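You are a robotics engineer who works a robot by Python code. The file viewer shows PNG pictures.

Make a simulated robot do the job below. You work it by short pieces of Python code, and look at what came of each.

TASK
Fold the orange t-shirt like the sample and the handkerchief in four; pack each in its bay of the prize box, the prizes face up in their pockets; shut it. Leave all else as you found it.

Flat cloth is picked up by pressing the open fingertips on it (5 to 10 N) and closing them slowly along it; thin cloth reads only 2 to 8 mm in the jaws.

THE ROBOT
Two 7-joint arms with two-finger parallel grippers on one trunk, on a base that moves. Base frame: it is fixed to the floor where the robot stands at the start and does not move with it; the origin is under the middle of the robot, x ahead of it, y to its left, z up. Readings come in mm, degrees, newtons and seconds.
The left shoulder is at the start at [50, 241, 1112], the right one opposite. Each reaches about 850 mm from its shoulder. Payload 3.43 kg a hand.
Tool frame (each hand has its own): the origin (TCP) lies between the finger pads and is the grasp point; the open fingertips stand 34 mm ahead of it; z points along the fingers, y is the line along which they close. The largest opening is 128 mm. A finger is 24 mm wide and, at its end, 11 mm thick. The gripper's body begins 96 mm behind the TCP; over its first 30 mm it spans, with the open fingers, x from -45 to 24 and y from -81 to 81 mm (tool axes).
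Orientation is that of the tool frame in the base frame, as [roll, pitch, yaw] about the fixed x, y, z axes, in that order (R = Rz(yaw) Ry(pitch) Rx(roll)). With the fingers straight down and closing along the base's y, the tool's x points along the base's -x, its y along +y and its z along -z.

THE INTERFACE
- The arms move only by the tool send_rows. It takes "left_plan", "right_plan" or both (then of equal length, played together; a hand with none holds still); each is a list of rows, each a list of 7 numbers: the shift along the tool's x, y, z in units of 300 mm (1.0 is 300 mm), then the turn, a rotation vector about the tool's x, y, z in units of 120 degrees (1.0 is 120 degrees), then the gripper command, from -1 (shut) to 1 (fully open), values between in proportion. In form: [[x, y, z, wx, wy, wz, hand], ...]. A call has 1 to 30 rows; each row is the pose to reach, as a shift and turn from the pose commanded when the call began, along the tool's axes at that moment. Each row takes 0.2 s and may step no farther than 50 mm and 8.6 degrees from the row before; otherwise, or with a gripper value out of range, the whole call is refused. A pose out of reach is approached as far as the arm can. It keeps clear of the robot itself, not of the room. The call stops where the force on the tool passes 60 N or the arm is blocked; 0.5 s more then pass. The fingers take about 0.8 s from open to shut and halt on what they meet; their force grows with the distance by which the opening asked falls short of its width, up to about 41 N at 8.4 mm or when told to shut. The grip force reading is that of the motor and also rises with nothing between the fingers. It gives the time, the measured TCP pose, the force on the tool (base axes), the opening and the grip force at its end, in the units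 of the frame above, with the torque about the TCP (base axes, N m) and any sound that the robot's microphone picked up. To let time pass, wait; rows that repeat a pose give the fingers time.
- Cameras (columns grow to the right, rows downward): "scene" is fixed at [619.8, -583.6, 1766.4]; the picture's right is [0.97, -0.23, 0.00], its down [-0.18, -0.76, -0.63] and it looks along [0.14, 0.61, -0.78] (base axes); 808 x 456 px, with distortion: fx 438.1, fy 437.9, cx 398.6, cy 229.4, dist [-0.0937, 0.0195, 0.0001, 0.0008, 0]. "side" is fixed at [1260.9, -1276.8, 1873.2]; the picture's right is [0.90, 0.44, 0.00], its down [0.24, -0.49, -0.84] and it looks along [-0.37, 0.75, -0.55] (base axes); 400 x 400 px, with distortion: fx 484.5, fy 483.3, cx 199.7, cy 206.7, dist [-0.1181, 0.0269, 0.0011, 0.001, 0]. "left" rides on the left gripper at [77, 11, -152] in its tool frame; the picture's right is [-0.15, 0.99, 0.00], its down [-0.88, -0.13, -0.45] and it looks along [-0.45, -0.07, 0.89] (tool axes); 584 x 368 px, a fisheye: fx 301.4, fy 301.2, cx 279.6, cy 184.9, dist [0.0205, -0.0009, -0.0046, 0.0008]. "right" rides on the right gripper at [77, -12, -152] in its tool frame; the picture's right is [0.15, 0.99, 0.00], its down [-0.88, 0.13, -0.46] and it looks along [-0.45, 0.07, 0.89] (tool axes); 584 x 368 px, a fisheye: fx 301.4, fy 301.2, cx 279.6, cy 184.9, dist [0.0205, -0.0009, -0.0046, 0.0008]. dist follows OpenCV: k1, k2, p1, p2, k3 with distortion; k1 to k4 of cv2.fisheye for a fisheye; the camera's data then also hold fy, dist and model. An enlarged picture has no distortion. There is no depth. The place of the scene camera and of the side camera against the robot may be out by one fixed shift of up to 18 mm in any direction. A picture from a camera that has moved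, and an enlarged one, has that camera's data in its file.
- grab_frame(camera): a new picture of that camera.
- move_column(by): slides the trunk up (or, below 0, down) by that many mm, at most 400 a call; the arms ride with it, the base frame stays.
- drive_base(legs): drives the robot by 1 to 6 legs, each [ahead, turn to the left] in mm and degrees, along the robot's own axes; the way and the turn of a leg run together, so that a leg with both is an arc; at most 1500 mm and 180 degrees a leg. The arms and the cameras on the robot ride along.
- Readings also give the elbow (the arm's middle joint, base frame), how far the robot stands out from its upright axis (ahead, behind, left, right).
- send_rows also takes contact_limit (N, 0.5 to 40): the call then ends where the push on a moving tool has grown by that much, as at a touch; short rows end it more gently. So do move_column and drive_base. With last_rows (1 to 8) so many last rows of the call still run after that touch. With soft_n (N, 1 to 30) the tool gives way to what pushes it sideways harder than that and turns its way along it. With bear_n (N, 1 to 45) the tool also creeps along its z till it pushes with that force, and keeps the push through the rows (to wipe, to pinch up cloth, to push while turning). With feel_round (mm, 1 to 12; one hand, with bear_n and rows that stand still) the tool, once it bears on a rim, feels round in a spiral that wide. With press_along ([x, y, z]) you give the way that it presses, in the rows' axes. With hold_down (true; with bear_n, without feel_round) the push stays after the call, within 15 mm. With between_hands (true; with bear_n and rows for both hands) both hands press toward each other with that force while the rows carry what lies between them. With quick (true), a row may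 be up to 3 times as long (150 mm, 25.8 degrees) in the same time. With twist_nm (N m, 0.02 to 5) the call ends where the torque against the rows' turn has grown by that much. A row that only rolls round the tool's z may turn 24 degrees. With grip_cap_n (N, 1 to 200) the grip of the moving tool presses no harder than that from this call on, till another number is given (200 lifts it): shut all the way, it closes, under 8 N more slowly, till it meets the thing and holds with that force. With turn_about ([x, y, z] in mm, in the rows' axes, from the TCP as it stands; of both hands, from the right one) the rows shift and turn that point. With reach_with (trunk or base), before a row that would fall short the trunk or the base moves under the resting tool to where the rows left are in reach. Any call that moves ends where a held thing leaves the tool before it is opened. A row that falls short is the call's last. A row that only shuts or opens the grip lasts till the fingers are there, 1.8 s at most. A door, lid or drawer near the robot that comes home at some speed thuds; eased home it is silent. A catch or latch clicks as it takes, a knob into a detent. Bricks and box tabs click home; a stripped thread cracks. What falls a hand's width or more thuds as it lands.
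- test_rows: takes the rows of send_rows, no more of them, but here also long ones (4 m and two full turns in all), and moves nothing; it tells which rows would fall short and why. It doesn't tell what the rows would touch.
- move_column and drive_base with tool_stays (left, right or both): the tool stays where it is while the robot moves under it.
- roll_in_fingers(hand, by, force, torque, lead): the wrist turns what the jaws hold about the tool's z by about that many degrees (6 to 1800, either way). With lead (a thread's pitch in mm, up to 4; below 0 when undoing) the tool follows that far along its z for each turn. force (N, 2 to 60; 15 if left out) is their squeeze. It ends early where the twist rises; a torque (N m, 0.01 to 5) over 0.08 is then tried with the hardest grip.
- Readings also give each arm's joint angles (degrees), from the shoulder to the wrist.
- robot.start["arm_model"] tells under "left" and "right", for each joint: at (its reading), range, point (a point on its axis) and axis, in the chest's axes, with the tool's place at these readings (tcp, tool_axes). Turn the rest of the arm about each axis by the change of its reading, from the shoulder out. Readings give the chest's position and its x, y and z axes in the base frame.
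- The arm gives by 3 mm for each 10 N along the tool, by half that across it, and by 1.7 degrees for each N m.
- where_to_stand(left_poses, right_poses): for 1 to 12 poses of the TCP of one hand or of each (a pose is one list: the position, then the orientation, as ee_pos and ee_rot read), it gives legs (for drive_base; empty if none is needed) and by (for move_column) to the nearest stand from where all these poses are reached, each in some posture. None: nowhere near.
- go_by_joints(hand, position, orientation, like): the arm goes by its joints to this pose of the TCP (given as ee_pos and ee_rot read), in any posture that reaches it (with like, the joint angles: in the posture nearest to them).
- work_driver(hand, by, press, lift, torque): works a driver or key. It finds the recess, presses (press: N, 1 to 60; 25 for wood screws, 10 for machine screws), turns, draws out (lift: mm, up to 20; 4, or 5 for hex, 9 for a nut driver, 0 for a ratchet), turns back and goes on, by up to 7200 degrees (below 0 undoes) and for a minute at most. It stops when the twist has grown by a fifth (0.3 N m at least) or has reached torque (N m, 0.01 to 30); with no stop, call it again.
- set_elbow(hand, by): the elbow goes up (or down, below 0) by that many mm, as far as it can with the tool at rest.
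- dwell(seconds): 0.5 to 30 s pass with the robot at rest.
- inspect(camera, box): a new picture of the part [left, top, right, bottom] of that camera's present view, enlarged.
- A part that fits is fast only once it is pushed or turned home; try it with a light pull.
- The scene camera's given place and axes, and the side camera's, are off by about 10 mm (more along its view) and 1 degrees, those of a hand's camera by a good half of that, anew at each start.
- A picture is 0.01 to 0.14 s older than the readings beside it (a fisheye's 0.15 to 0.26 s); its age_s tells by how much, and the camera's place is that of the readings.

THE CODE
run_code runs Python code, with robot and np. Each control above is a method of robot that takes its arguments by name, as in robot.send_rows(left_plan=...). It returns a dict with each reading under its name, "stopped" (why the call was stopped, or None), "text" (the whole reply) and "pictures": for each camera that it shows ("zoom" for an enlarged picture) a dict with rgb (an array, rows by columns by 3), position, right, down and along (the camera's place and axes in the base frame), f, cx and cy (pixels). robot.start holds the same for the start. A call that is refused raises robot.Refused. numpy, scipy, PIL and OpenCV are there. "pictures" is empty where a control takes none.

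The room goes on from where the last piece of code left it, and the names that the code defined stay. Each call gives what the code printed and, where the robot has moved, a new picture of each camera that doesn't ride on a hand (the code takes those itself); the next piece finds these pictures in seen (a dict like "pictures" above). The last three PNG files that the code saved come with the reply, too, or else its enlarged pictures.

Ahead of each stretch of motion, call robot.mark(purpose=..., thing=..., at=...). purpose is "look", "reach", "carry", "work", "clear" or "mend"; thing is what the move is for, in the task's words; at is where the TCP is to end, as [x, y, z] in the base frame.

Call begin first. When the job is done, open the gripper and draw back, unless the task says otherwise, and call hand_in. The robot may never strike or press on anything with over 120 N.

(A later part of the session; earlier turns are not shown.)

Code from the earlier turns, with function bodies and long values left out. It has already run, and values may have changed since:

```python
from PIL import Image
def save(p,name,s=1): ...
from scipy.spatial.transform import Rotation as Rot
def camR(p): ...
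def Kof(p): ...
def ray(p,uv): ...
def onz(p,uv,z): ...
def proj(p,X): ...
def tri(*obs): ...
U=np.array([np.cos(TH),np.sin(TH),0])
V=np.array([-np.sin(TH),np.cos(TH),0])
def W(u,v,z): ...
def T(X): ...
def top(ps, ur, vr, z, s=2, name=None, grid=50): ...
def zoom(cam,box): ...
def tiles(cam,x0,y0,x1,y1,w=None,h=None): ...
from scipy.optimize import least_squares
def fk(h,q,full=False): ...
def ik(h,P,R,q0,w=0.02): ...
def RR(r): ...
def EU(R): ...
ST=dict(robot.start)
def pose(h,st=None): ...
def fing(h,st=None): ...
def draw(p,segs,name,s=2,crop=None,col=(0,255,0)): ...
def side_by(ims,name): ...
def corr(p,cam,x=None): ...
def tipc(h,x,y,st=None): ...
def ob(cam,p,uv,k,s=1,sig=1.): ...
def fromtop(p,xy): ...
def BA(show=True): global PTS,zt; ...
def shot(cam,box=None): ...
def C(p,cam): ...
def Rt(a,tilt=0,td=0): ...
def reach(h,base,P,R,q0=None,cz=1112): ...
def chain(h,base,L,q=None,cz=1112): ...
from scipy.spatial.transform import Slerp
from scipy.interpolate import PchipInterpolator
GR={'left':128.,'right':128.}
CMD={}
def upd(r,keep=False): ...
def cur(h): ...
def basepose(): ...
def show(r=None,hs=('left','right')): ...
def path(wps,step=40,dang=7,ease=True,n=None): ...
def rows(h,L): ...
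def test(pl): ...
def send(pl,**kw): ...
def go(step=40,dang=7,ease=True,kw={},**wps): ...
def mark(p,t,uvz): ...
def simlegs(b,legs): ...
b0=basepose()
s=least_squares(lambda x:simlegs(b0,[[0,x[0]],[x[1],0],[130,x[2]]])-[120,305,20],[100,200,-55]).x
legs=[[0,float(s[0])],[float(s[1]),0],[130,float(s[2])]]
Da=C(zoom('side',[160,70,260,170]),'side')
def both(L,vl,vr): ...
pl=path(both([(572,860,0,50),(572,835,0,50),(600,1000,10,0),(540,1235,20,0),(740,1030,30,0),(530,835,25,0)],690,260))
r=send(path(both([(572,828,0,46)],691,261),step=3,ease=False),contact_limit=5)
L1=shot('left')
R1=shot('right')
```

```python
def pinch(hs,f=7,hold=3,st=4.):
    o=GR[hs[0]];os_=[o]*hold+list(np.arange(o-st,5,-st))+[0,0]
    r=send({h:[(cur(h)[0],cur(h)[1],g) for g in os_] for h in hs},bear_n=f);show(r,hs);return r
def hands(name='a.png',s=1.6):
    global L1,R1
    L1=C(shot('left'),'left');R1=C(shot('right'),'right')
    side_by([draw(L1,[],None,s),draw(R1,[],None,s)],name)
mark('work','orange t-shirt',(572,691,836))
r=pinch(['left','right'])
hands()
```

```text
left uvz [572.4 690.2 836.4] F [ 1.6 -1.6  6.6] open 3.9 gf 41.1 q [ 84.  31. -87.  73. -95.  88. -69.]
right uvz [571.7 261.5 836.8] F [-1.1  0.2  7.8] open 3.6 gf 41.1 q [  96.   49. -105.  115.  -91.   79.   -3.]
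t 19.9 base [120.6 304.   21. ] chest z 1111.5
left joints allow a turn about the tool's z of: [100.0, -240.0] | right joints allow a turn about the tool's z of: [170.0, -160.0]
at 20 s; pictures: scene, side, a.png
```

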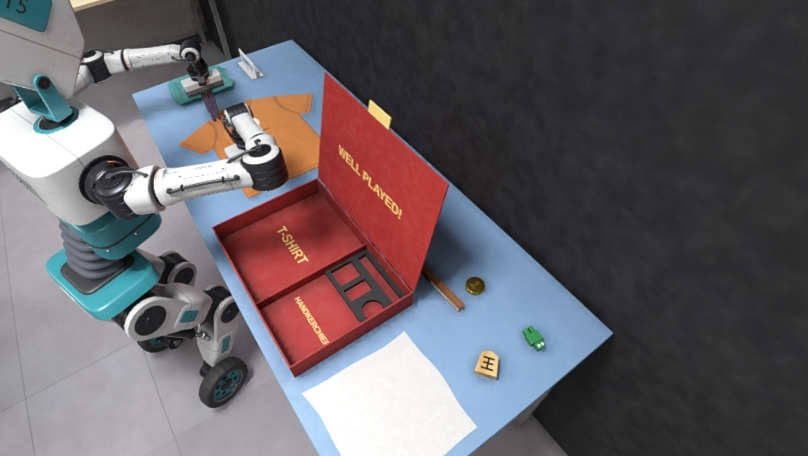

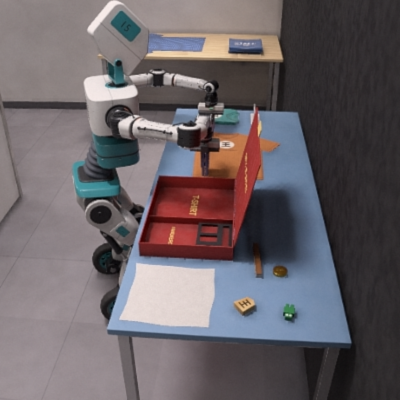

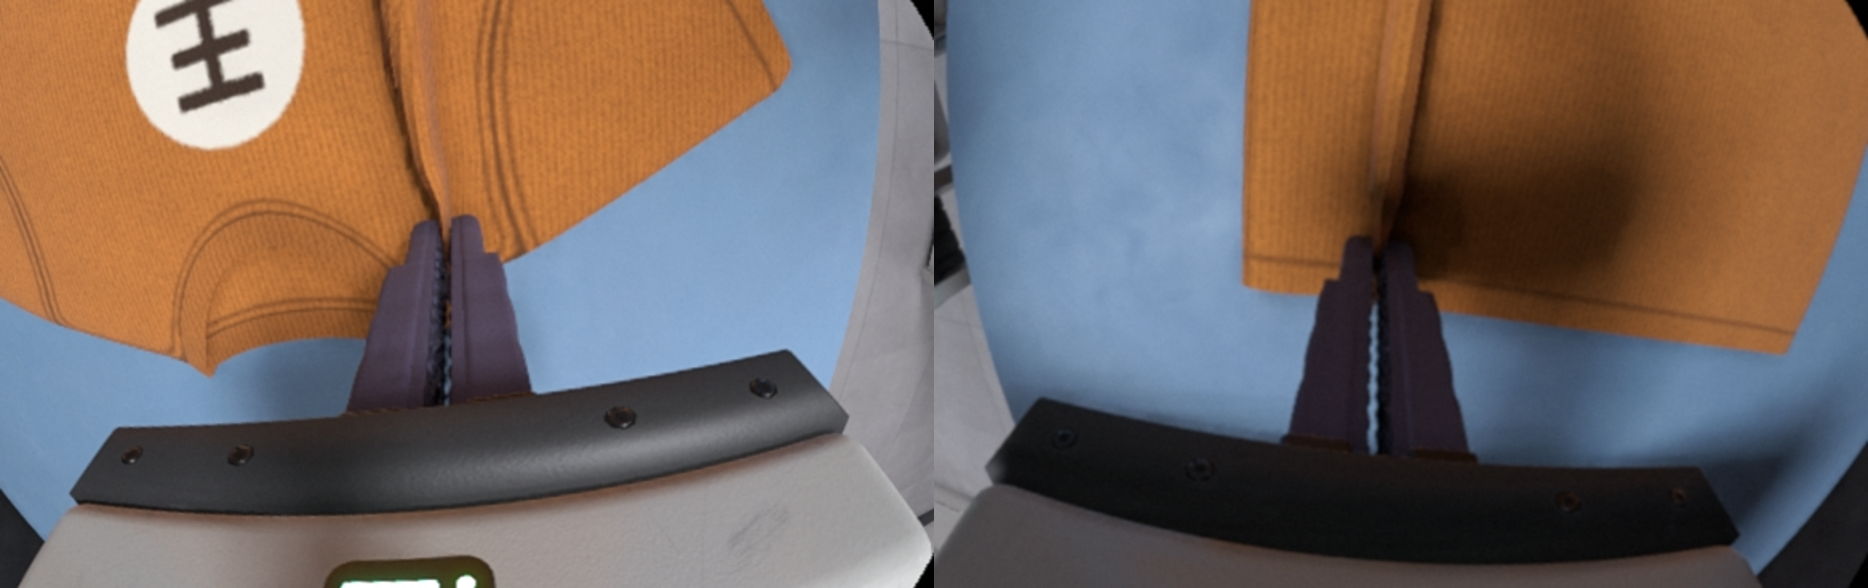

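```python
mark('work','orange t-shirt',(572,691,1020))
go(step=25,**both([(580,1020,8,0)],691,261))
hands()
save(zoom('side',[165,90,275,200]),'b.png',2);save(zoom('scene',[150,60,350,210]),'c.png',1.3)
```

```text
left uvz [ 580.1  691.  1015.7] F [-1.  -0.6 -2. ] open 3.9 gf 41.2 q [ 99.  32. -79.  74. -90. 100. -68.]
right uvz [ 581.7  261.1 1017.7] F [ 0.8 -0.2 -0.8] open 3.6 gf 40.8 q [115.  48. -93. 113. -76.  98.  -4.]
t 22.5 base [120.6 304.   21. ] chest z 1111.1
left joints allow a turn about the tool's z of: [100.0, -240.0] | right joints allow a turn about the tool's z of: [180.0, -170.0]
at 23 s; pictures: scene, side, a.png, b.png, c.png
```

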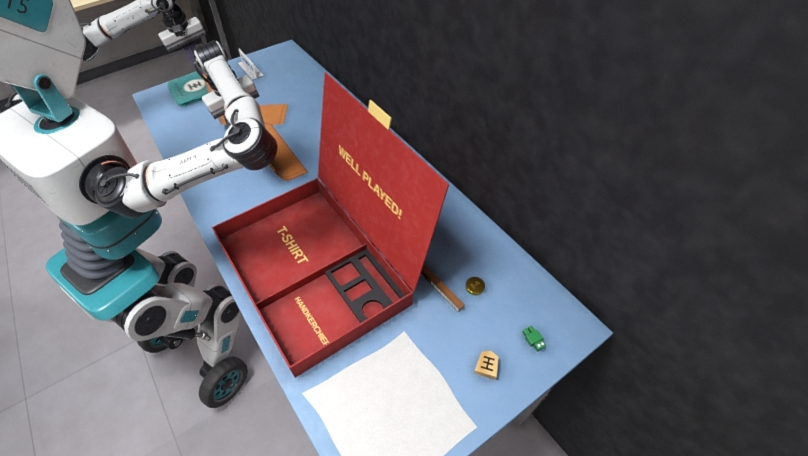

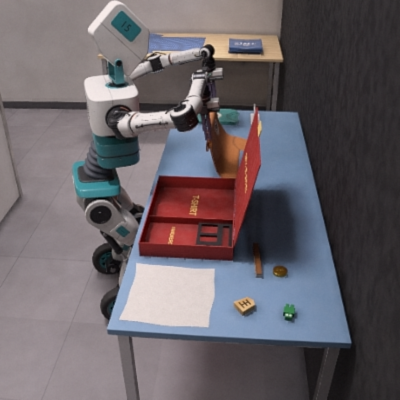

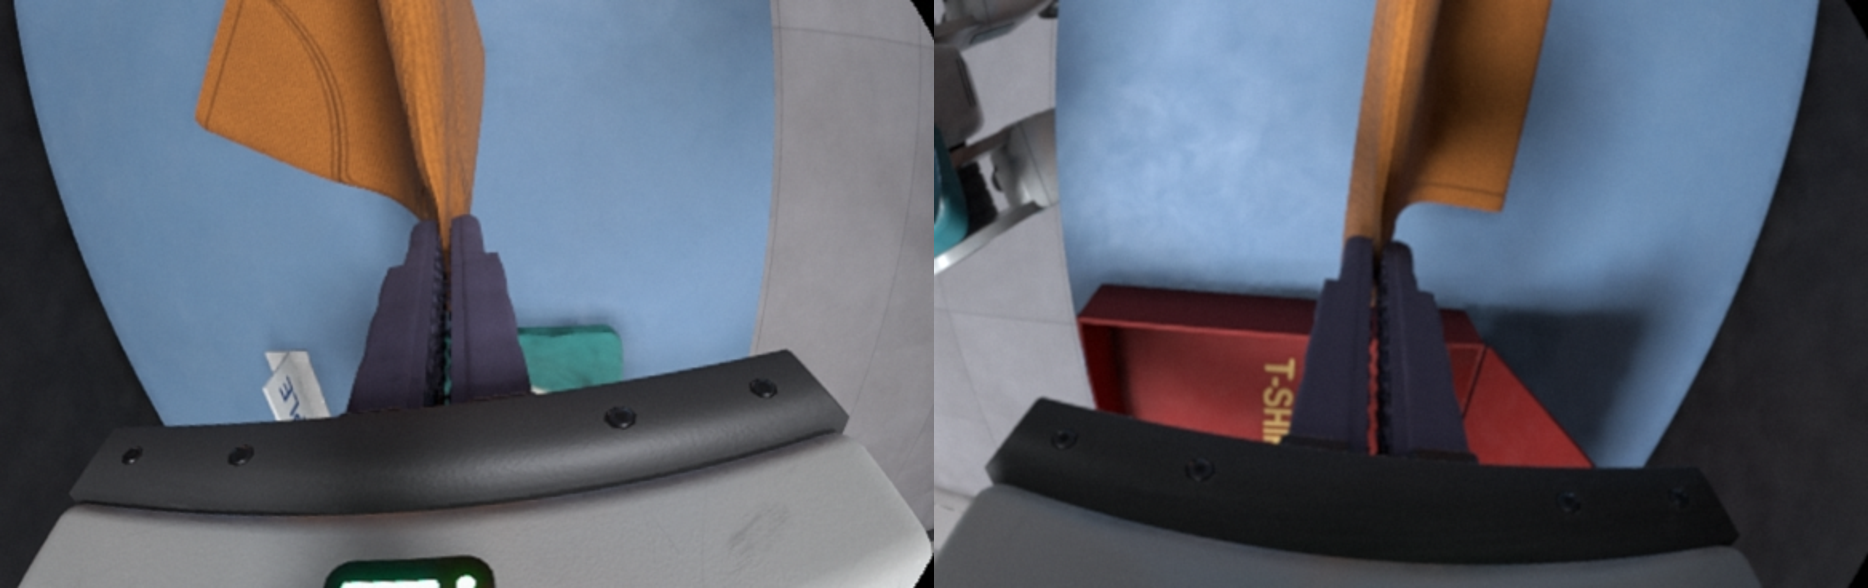

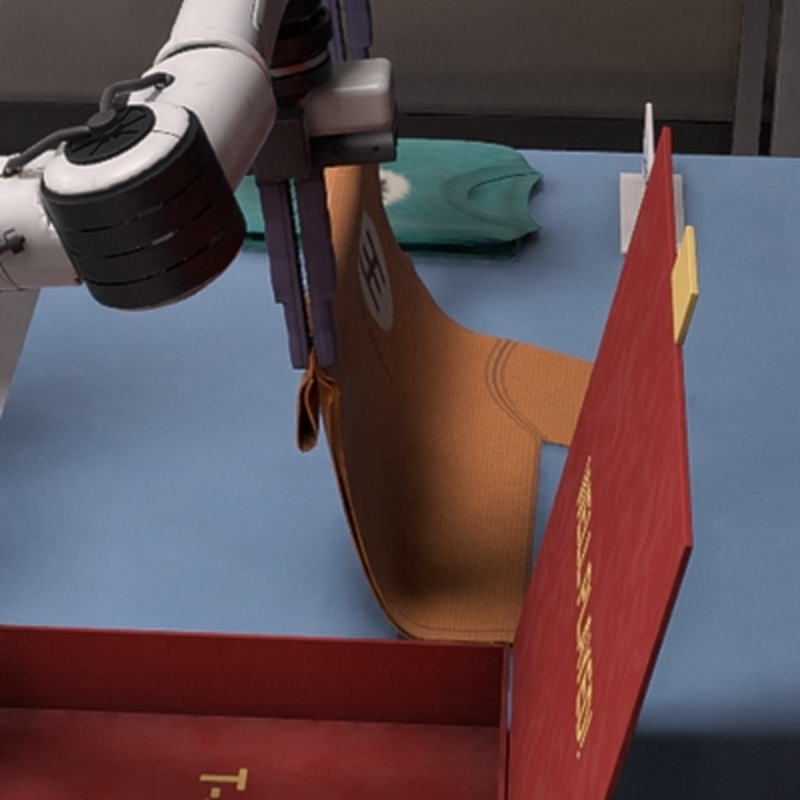

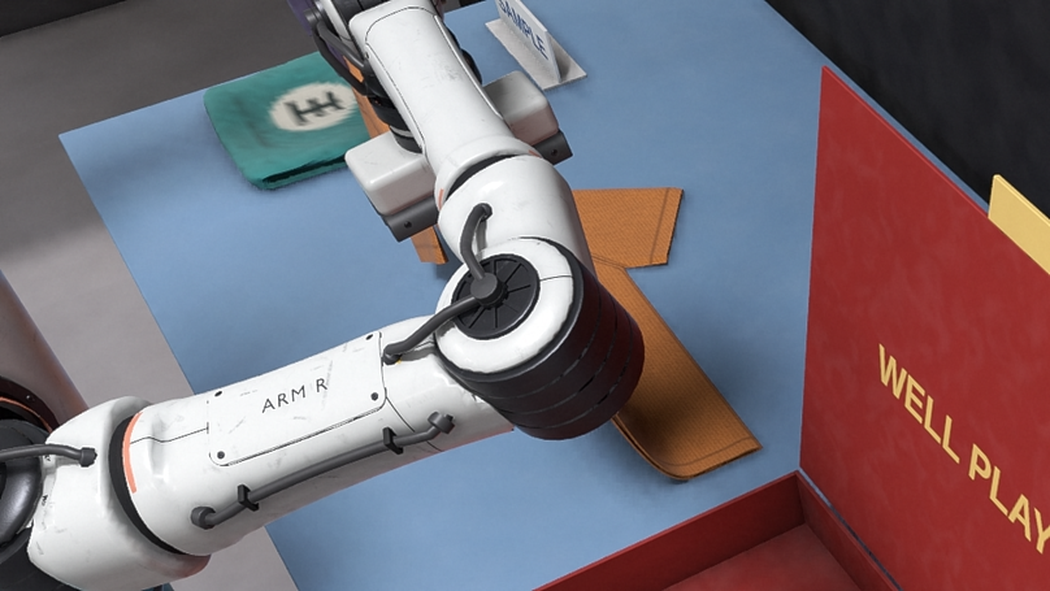

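```python
mark('work','orange t-shirt',(530,686,1228))
go(step=25,**both([(570,1150,16,0),(530,1228,22,0)],686,256))
hands()
save(zoom('side',[150,60,280,200]),'b.png',2);save(zoom('scene',[130,20,380,210]),'c.png',1.3)
```

```text
left uvz [ 529.6  687.2 1228. ] F [ 1.2 -0.3 -1.1] open 3.9 gf 40.9 q [126.  36. -82.  74. -76. 105. -68.]
right uvz [ 532.6  256.3 1225.5] F [ 0.2  0.8 -3.1] open 3.6 gf 40.8 q [148.  39. -94. 102. -61. 110.  -6.]
t 25.8 base [120.6 304.   21. ] chest z 1112.0
left joints allow a turn about the tool's z of: [100.0, -240.0] | right joints allow a turn about the tool's z of: [190.0, -160.0]
at 27 s; pictures: scene, side, a.png, b.png, c.png
```

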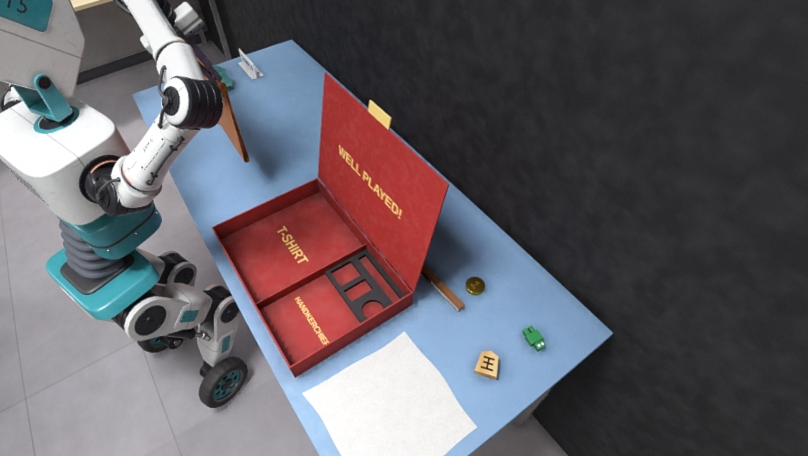

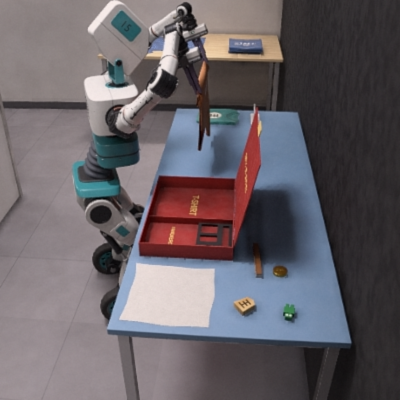

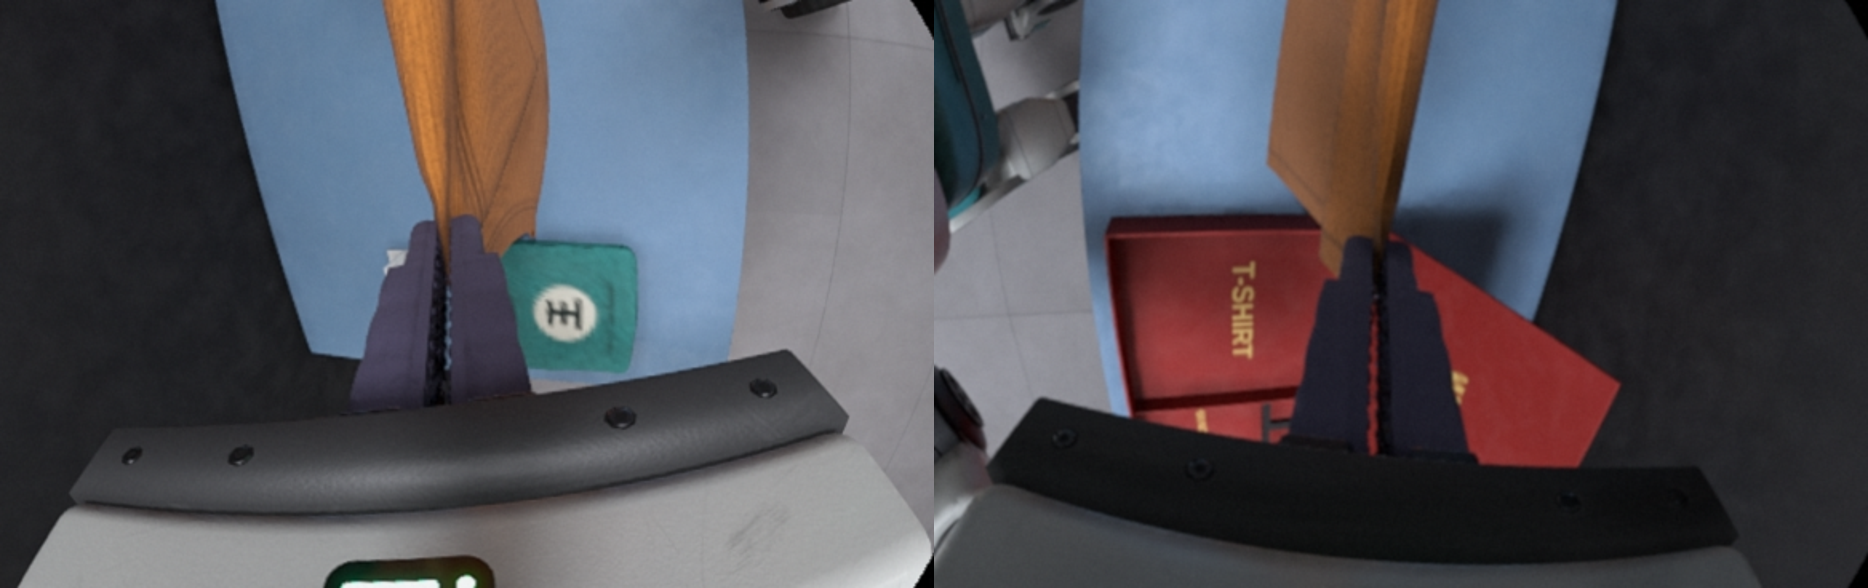

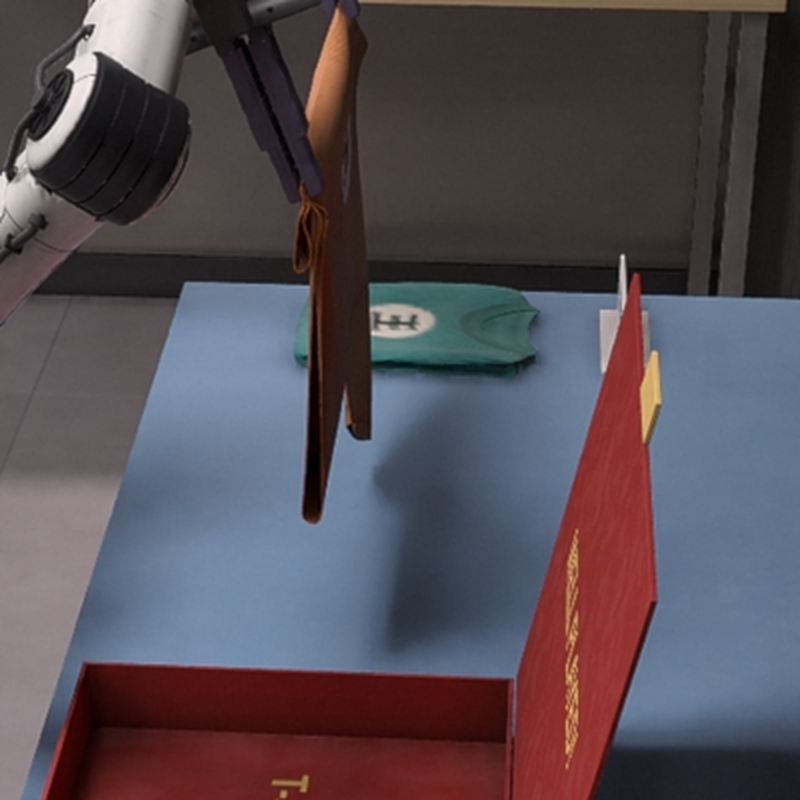

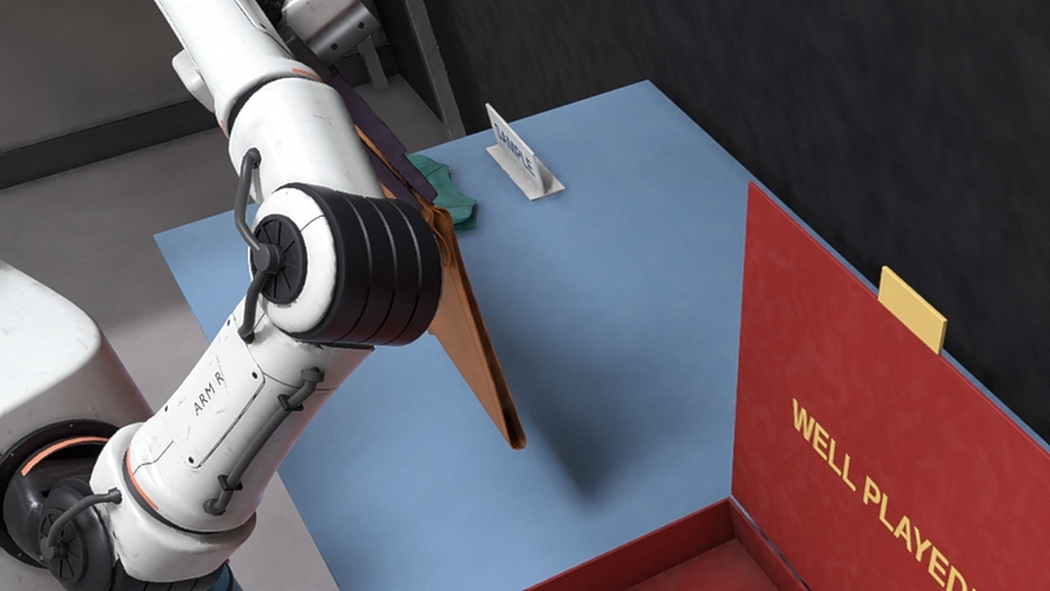

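```python
a=C(zoom('side',[150,60,280,200]),'side');b=C(zoom('scene',[130,20,380,210]),'scene')
X,e=tri((a,(312/2,522/2)),(b,(519/1.3,448/1.3)));print(T(X),e)
def onv(p,uv,v):
    d=ray(p,uv)[0];o=p['position'];return T(o+d*((v-o@V)/(d@V)))
def onu(p,uv,u):
    d=ray(p,uv)[0];o=p['position'];return T(o+d*((u-o@U)/(d@U)))
print('sleeve low corner',onv(a,(362/2,438/2),515),onv(a,(362/2,438/2),612))
print('flap',onv(a,(300/2,272/2),240))
```

```text
[549.  244.4 932.7] [0.1, 0.1]
sleeve low corner [570.6 515.  880.3] [564.7 612.  835.5]
flap [ 540.5  240.  1138.1]
at 27 s; pictures: 087_zoom.png, 088_zoom.png
```

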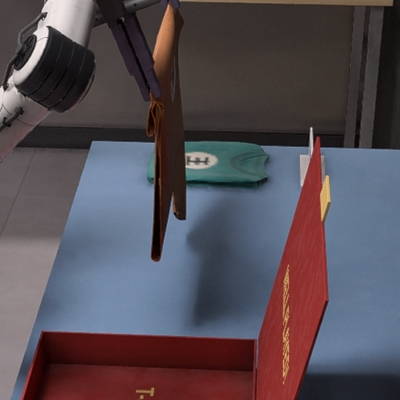

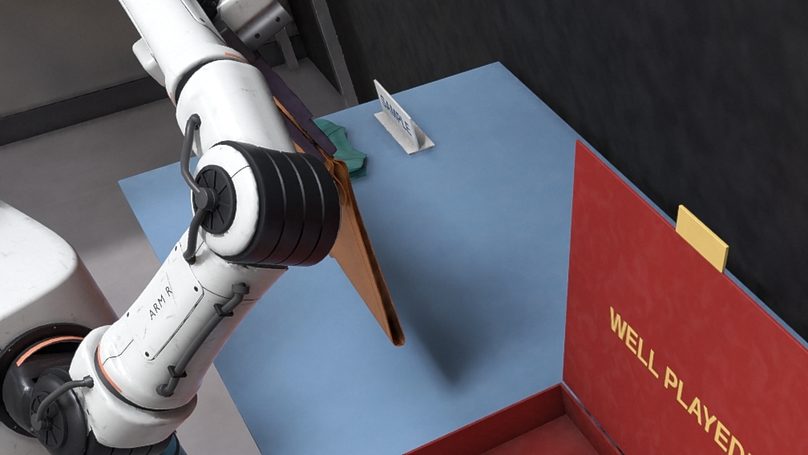

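```python
mark('work','orange t-shirt',(728,686,1015))
pl=path(both([(533,1200,22,0),(635,1095,26,0),(730,1015,30,0)],686,256),step=18)
test(pl)
r=send(pl);show(r)
hands()
a=C(zoom('side',[165,90,275,200]),'side');b=C(zoom('scene',[180,60,380,210]),'scene')
save(a,'b.png',2);save(b,'c.png',1.3)
```

```text
19 rows: every row is in reach
left uvz [ 729.8  686.6 1015. ] F [0.1 0.7 0.7] open 3.9 gf 40.7 q [101.  20. -89.  54. -91.  70. -76.]
right uvz [ 731.3  256.3 1011.1] F [0.7 2.7 0. ] open 3.6 gf 41.0 q [ 121.   46. -111.  103.  -98.   80.  -13.]
t 31.5 base [120.6 304.   21. ] chest z 1111.6
left joints allow a turn about the tool's z of: [90.0, -240.0] | right joints allow a turn about the tool's z of: [180.0, -160.0]
at 32 s; pictures: scene, side, a.png, b.png, c.png
```

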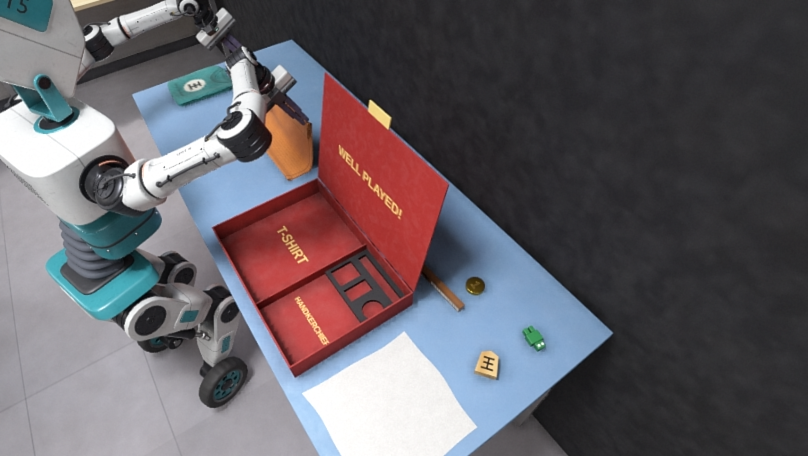

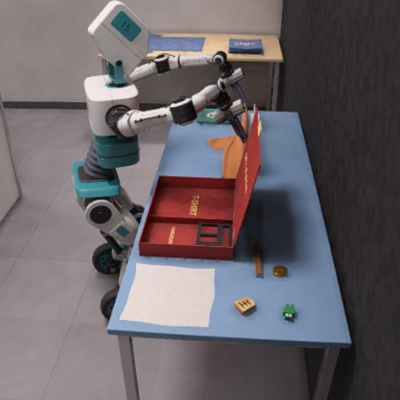

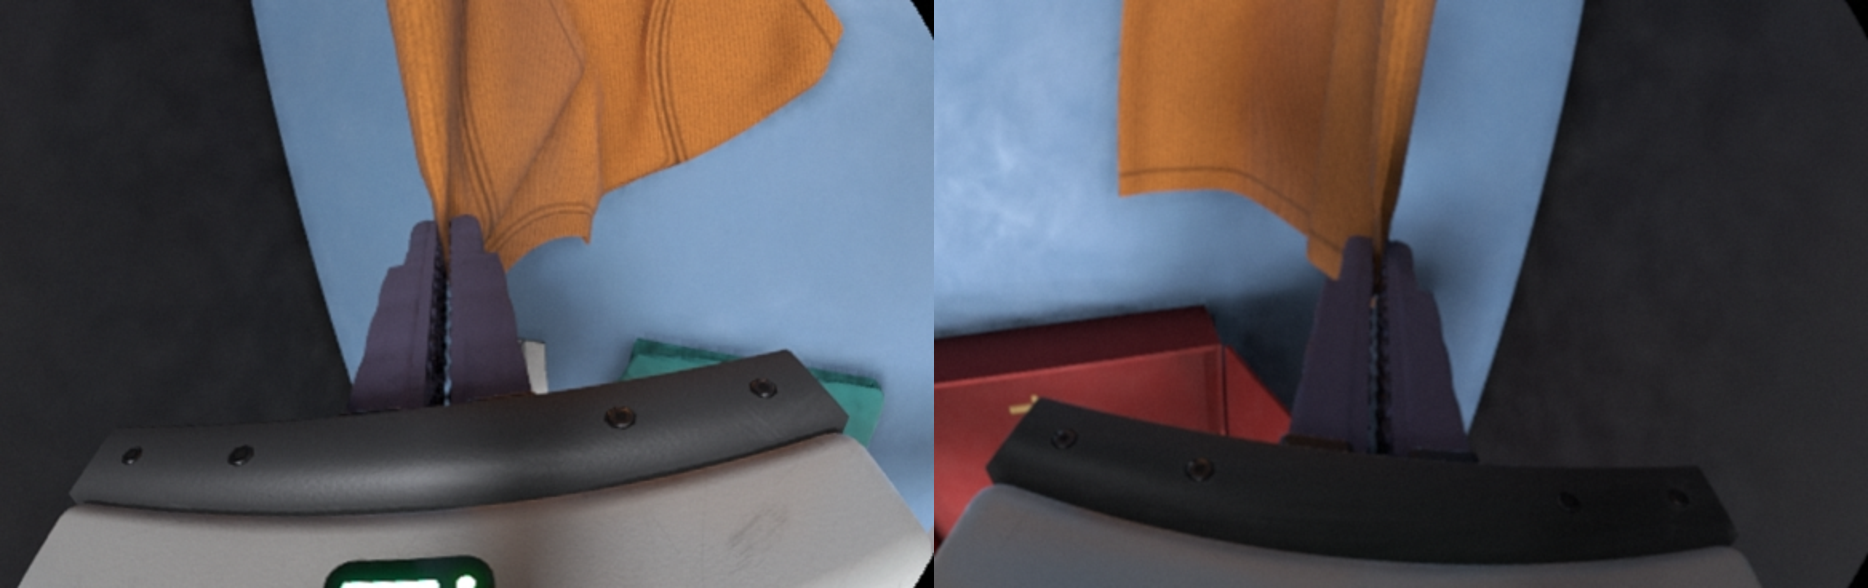

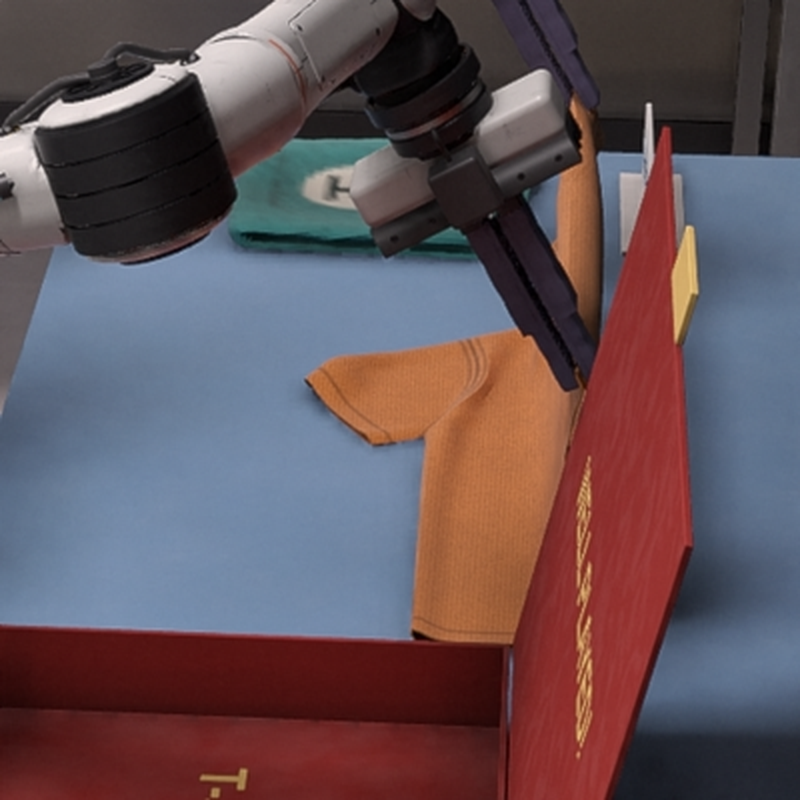

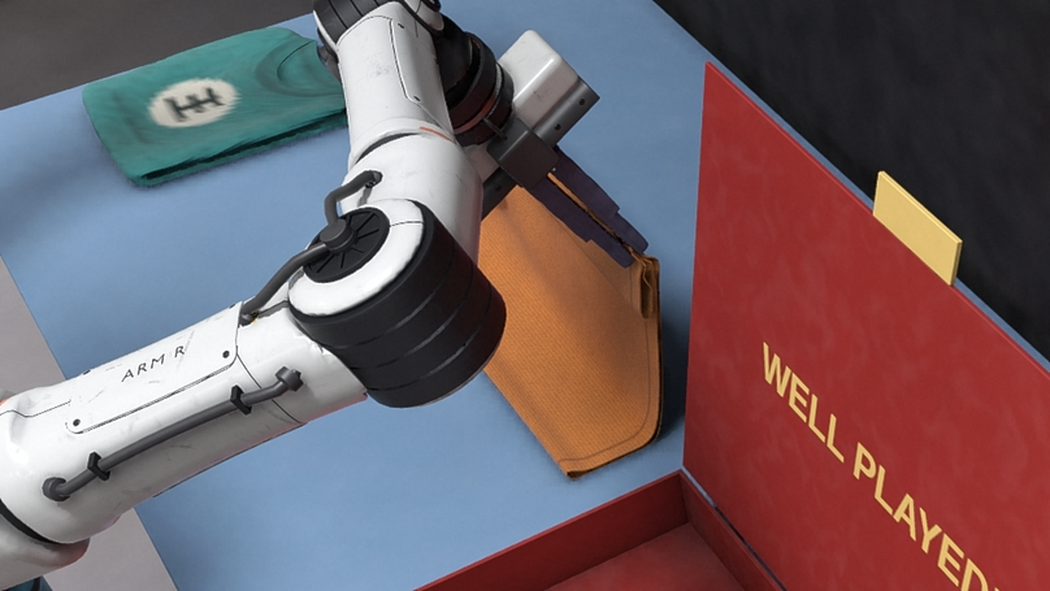

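```python
show()
print('hem corner',T(tri((a,(414/2,638/2)),(b,(570/1.3,477/1.3)))[0]))
print('hem corner R',T(onz(R1,((1120-934)/1.6,195/1.6),805)))
print('armpit',T(onz(a,(426/2,435/2),805)))
print('sleeve tip',T(onz(a,(305/2,378/2),806)),T(onz(L1,(843/1.6,32/1.6),806)))
print('collar tip far',T(onu(L1,(589/1.6,243/1.6),745)))
top([a],(480,800),(200,780),805,1.6,'a.png')
top([R1],(480,800),(150,600),805,1.6,'b.png');top([L1],(480,800),(400,850),805,1.6,'c.png')
side_by([Image.open('c.png'),Image.open('b.png')],'b.png')
import os;os.remove('c.png')
```

```text
left uvz [ 729.8  686.6 1015. ] F [0.1 0.7 0.7] open 3.9 gf 40.7 q [101.  20. -89.  54. -91.  70. -76.]
right uvz [ 731.3  256.3 1011.1] F [0.7 2.7 0. ] open 3.6 gf 41.0 q [ 121.   46. -111.  103.  -98.   80.  -13.]
t 31.5 base [120.6 304.   21. ] chest z 1111.6
hem corner [650.9 239.4 805.3]
hem corner R [649.5 236.6 805. ]
armpit [647.3 524.5 805. ]
sleeve tip [557.6 606.9 806. ] [556.1 600.4 806. ]
collar tip far [975.1 442.8 777.3]
at 32 s; pictures: a.png, b.png
```

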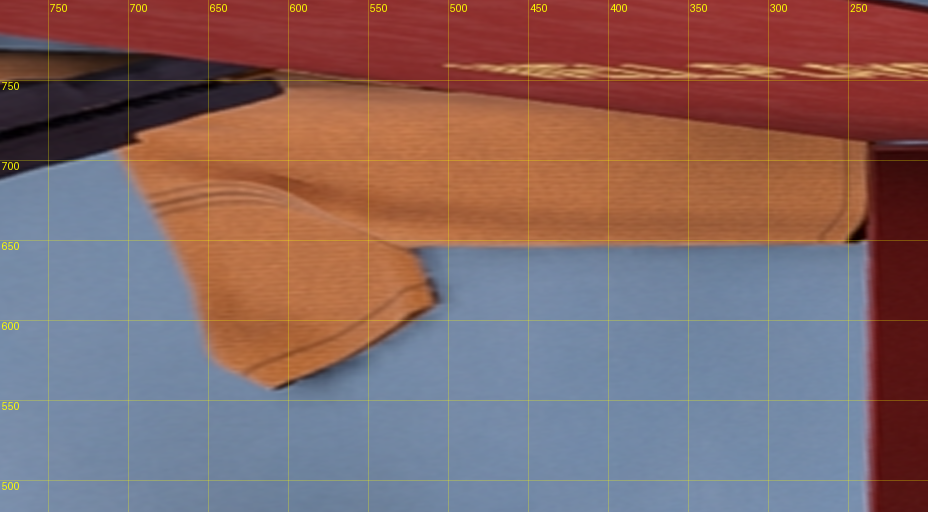

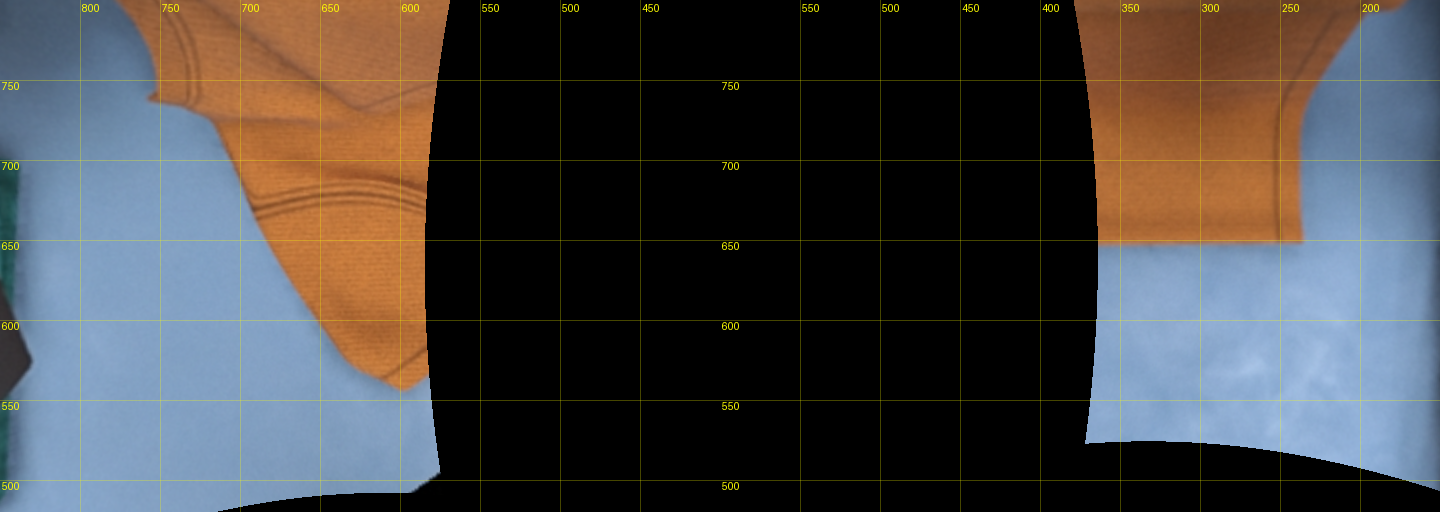

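```python
mark('work','orange t-shirt',(533,686,848))
pl=path(both([(700,990,30,0),(602,893,30,0),(533,849,30,0)],686,256),step=16)
t=test(pl)
if 'every row' in t['text']:
    r=send(pl);show(r)
hands()
a=C(zoom('side',[165,90,275,200]),'side');b=C(zoom('scene',[180,60,380,210]),'scene')
save(a,'b.png',2);save(b,'c.png',1.3)
```

```text
19 rows: every row is in reach
left uvz [533.5 686.4 848.4] F [3.  0.1 0.7] open 3.9 gf 41.0 q [  88.   56. -100.  113. -115.   57.  -46.]
right uvz [532.9 256.  848.3] F [ 0.4  0.8 -0.3] open 3.6 gf 40.7 q [ 105.   40. -121.  142. -125.   86.   38.]
t 36.5 base [120.6 304.   21. ] chest z 1112.4
left joints allow a turn about the tool's z of: [130.0, -230.0] | right joints allow a turn about the tool's z of: [160.0, -220.0]
at 38 s; pictures: scene, side, a.png, b.png, c.png
```

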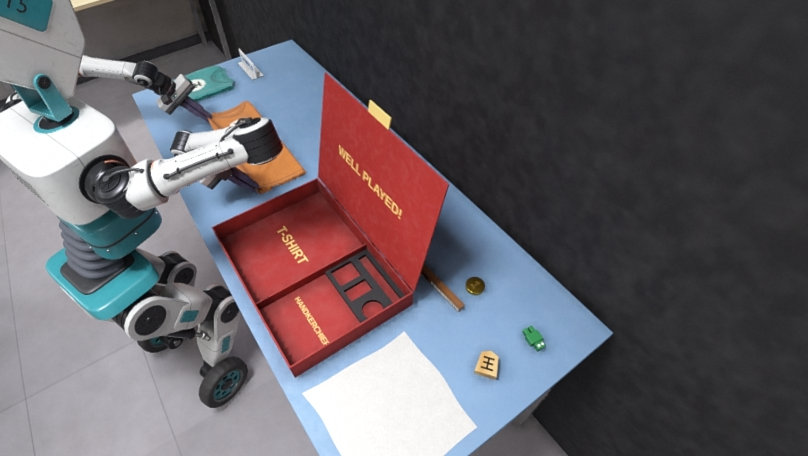

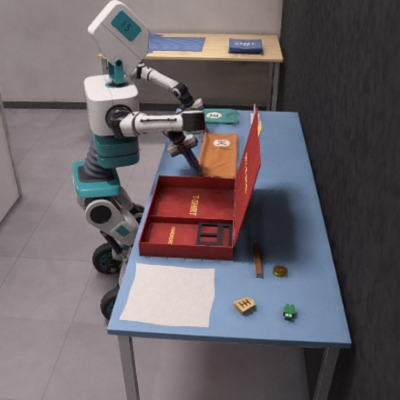

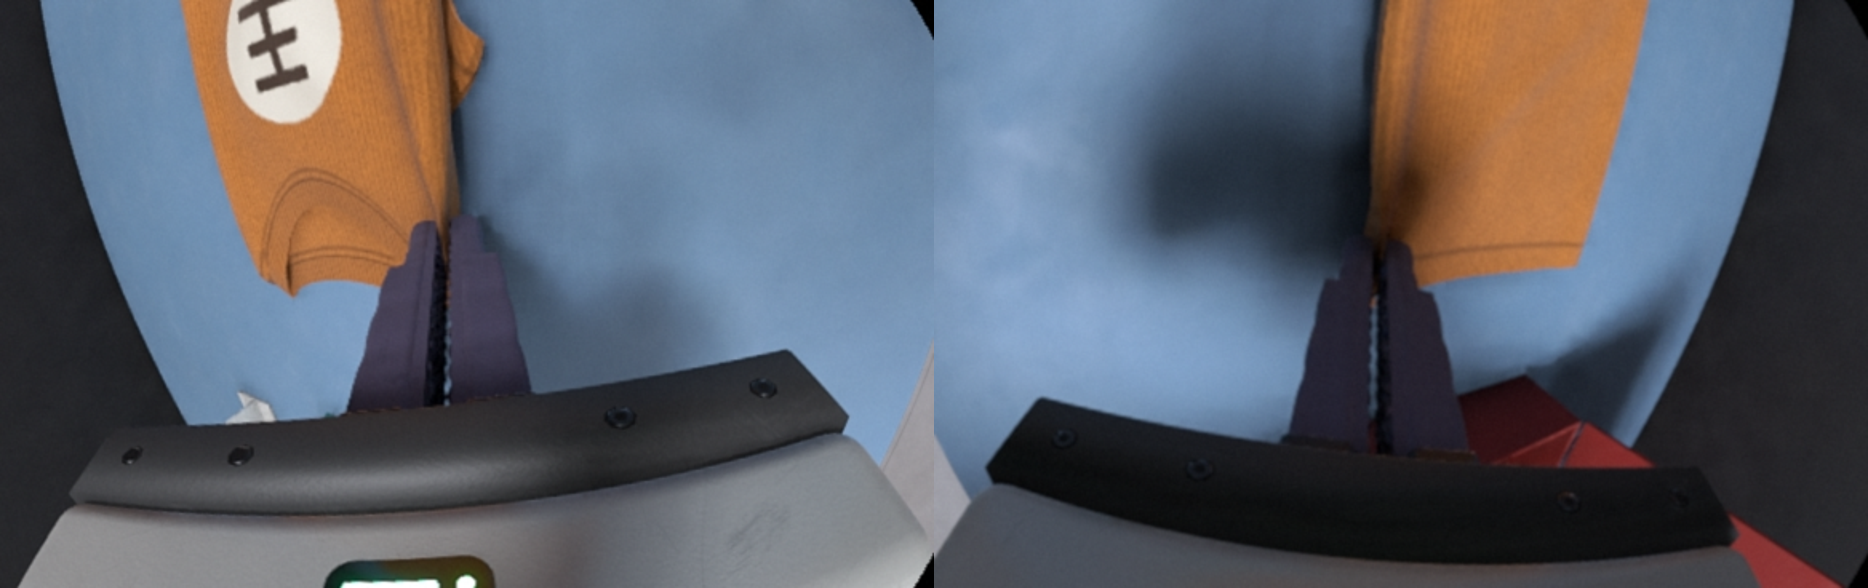

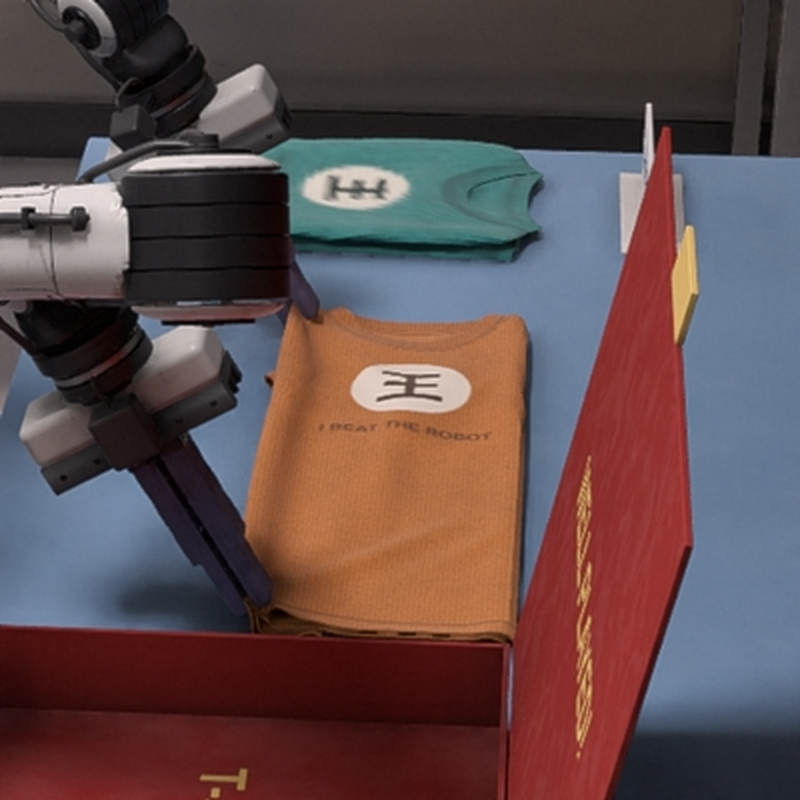

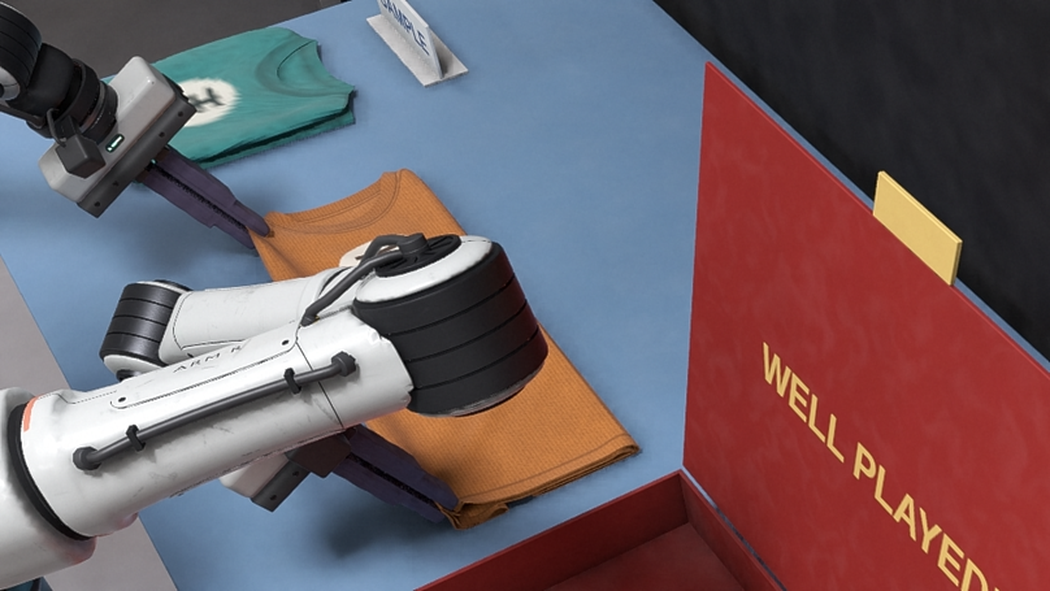

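```python
top([a],(480,780),(200,780),815,1.6,'a.png')
top([R1],(480,780),(150,500),812,1.6,'b.png');top([L1],(480,780),(450,800),812,1.6,'c.png')
side_by([Image.open('c.png'),Image.open('b.png')],'b.png')
save(C(zoom('scene',[235,150,315,200]),'scene'),'c.png',1.5)
```

```text
at 42 s; pictures: a.png, b.png, c.png
```

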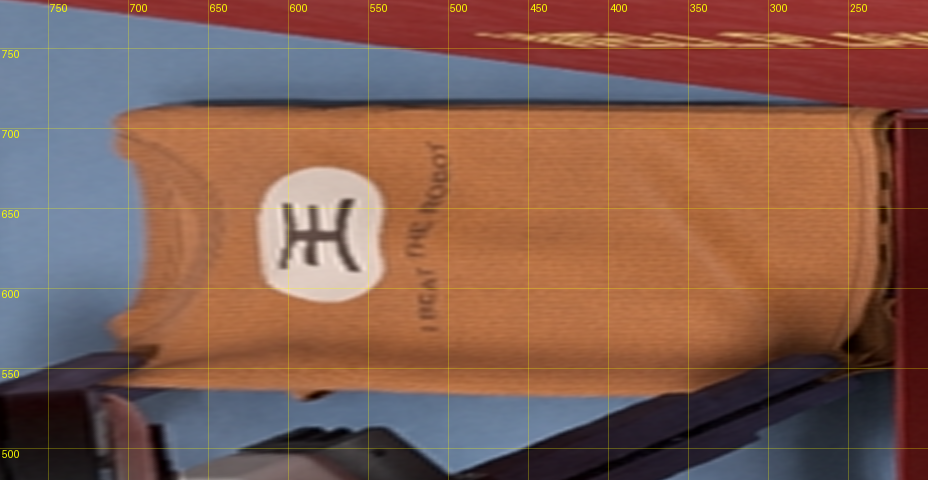

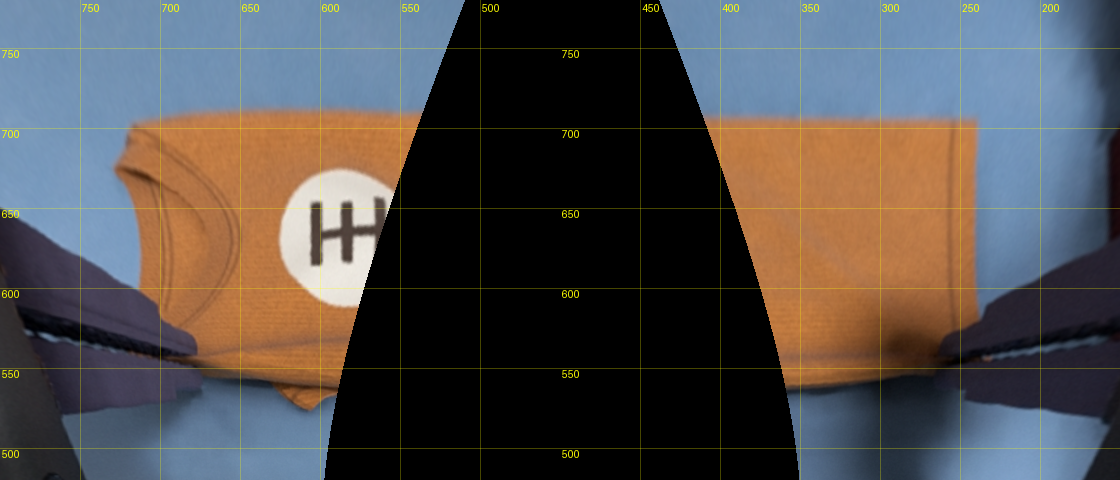

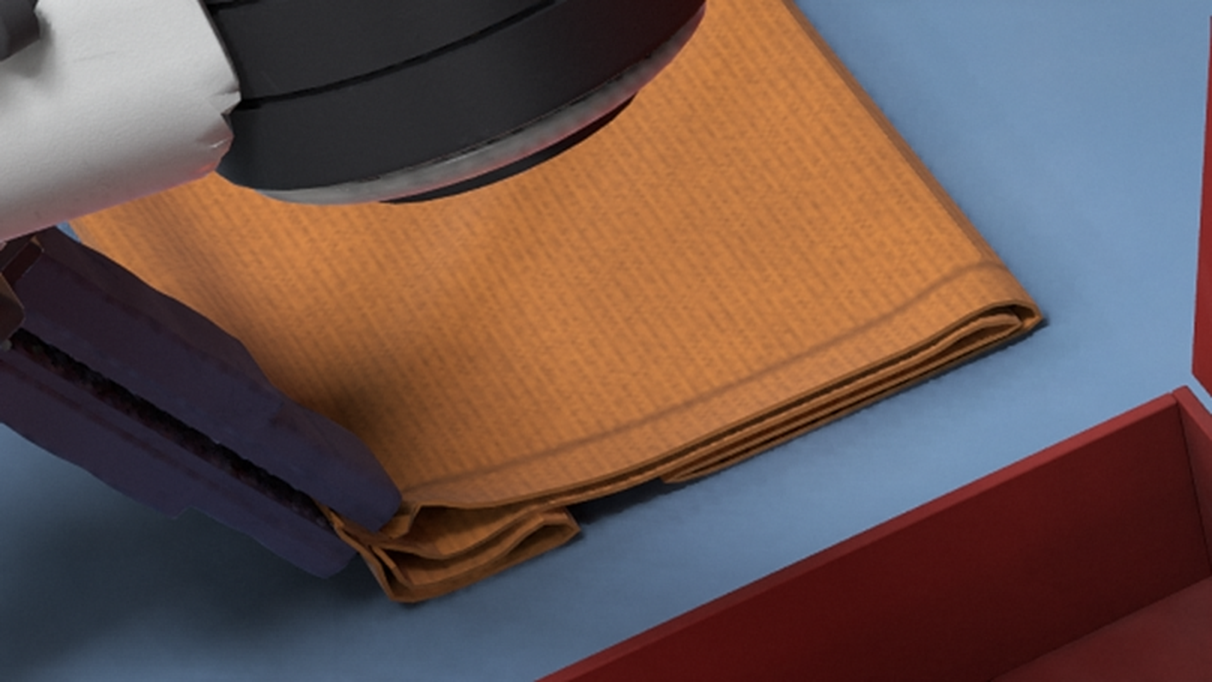

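```python
mark('work','orange t-shirt',(500,686,851))
pl=path(both([(500,851,21,0)],686,256),step=6,dang=2)
t=test(pl)
if 'every row' in t['text']:
    r=send(pl);show(r)
hands()
a=C(zoom('side',[165,90,275,200]),'side')
top([a],(440,780),(200,780),815,1.6,'a.png')
top([R1],(440,780),(150,500),812,1.6,'b.png');top([L1],(440,780),(450,800),812,1.6,'c.png')
side_by([Image.open('c.png'),Image.open('b.png')],'b.png')
save(C(zoom('scene',[230,152,310,202]),'scene'),'c.png',1.5)
```

```text
8 rows: every row is in reach
left uvz [500.7 686.4 851.1] F [ 1.1 -0.4  1.4] open 3.9 gf 41.1 q [  91.   57.  -99.  114. -106.   66.  -50.]
right uvz [500.6 256.1 850.9] F [ 0.8  0.  -1.6] open 3.6 gf 41.5 q [ 107.   42. -118.  143. -114.   82.   35.]
t 44.3 base [120.6 304.   21. ] chest z 1110.6
left joints allow a turn about the tool's z of: [120.0, -220.0] | right joints allow a turn about the tool's z of: [150.0, -220.0]
at 47 s; pictures: scene, side, a.png, b.png, c.png
```

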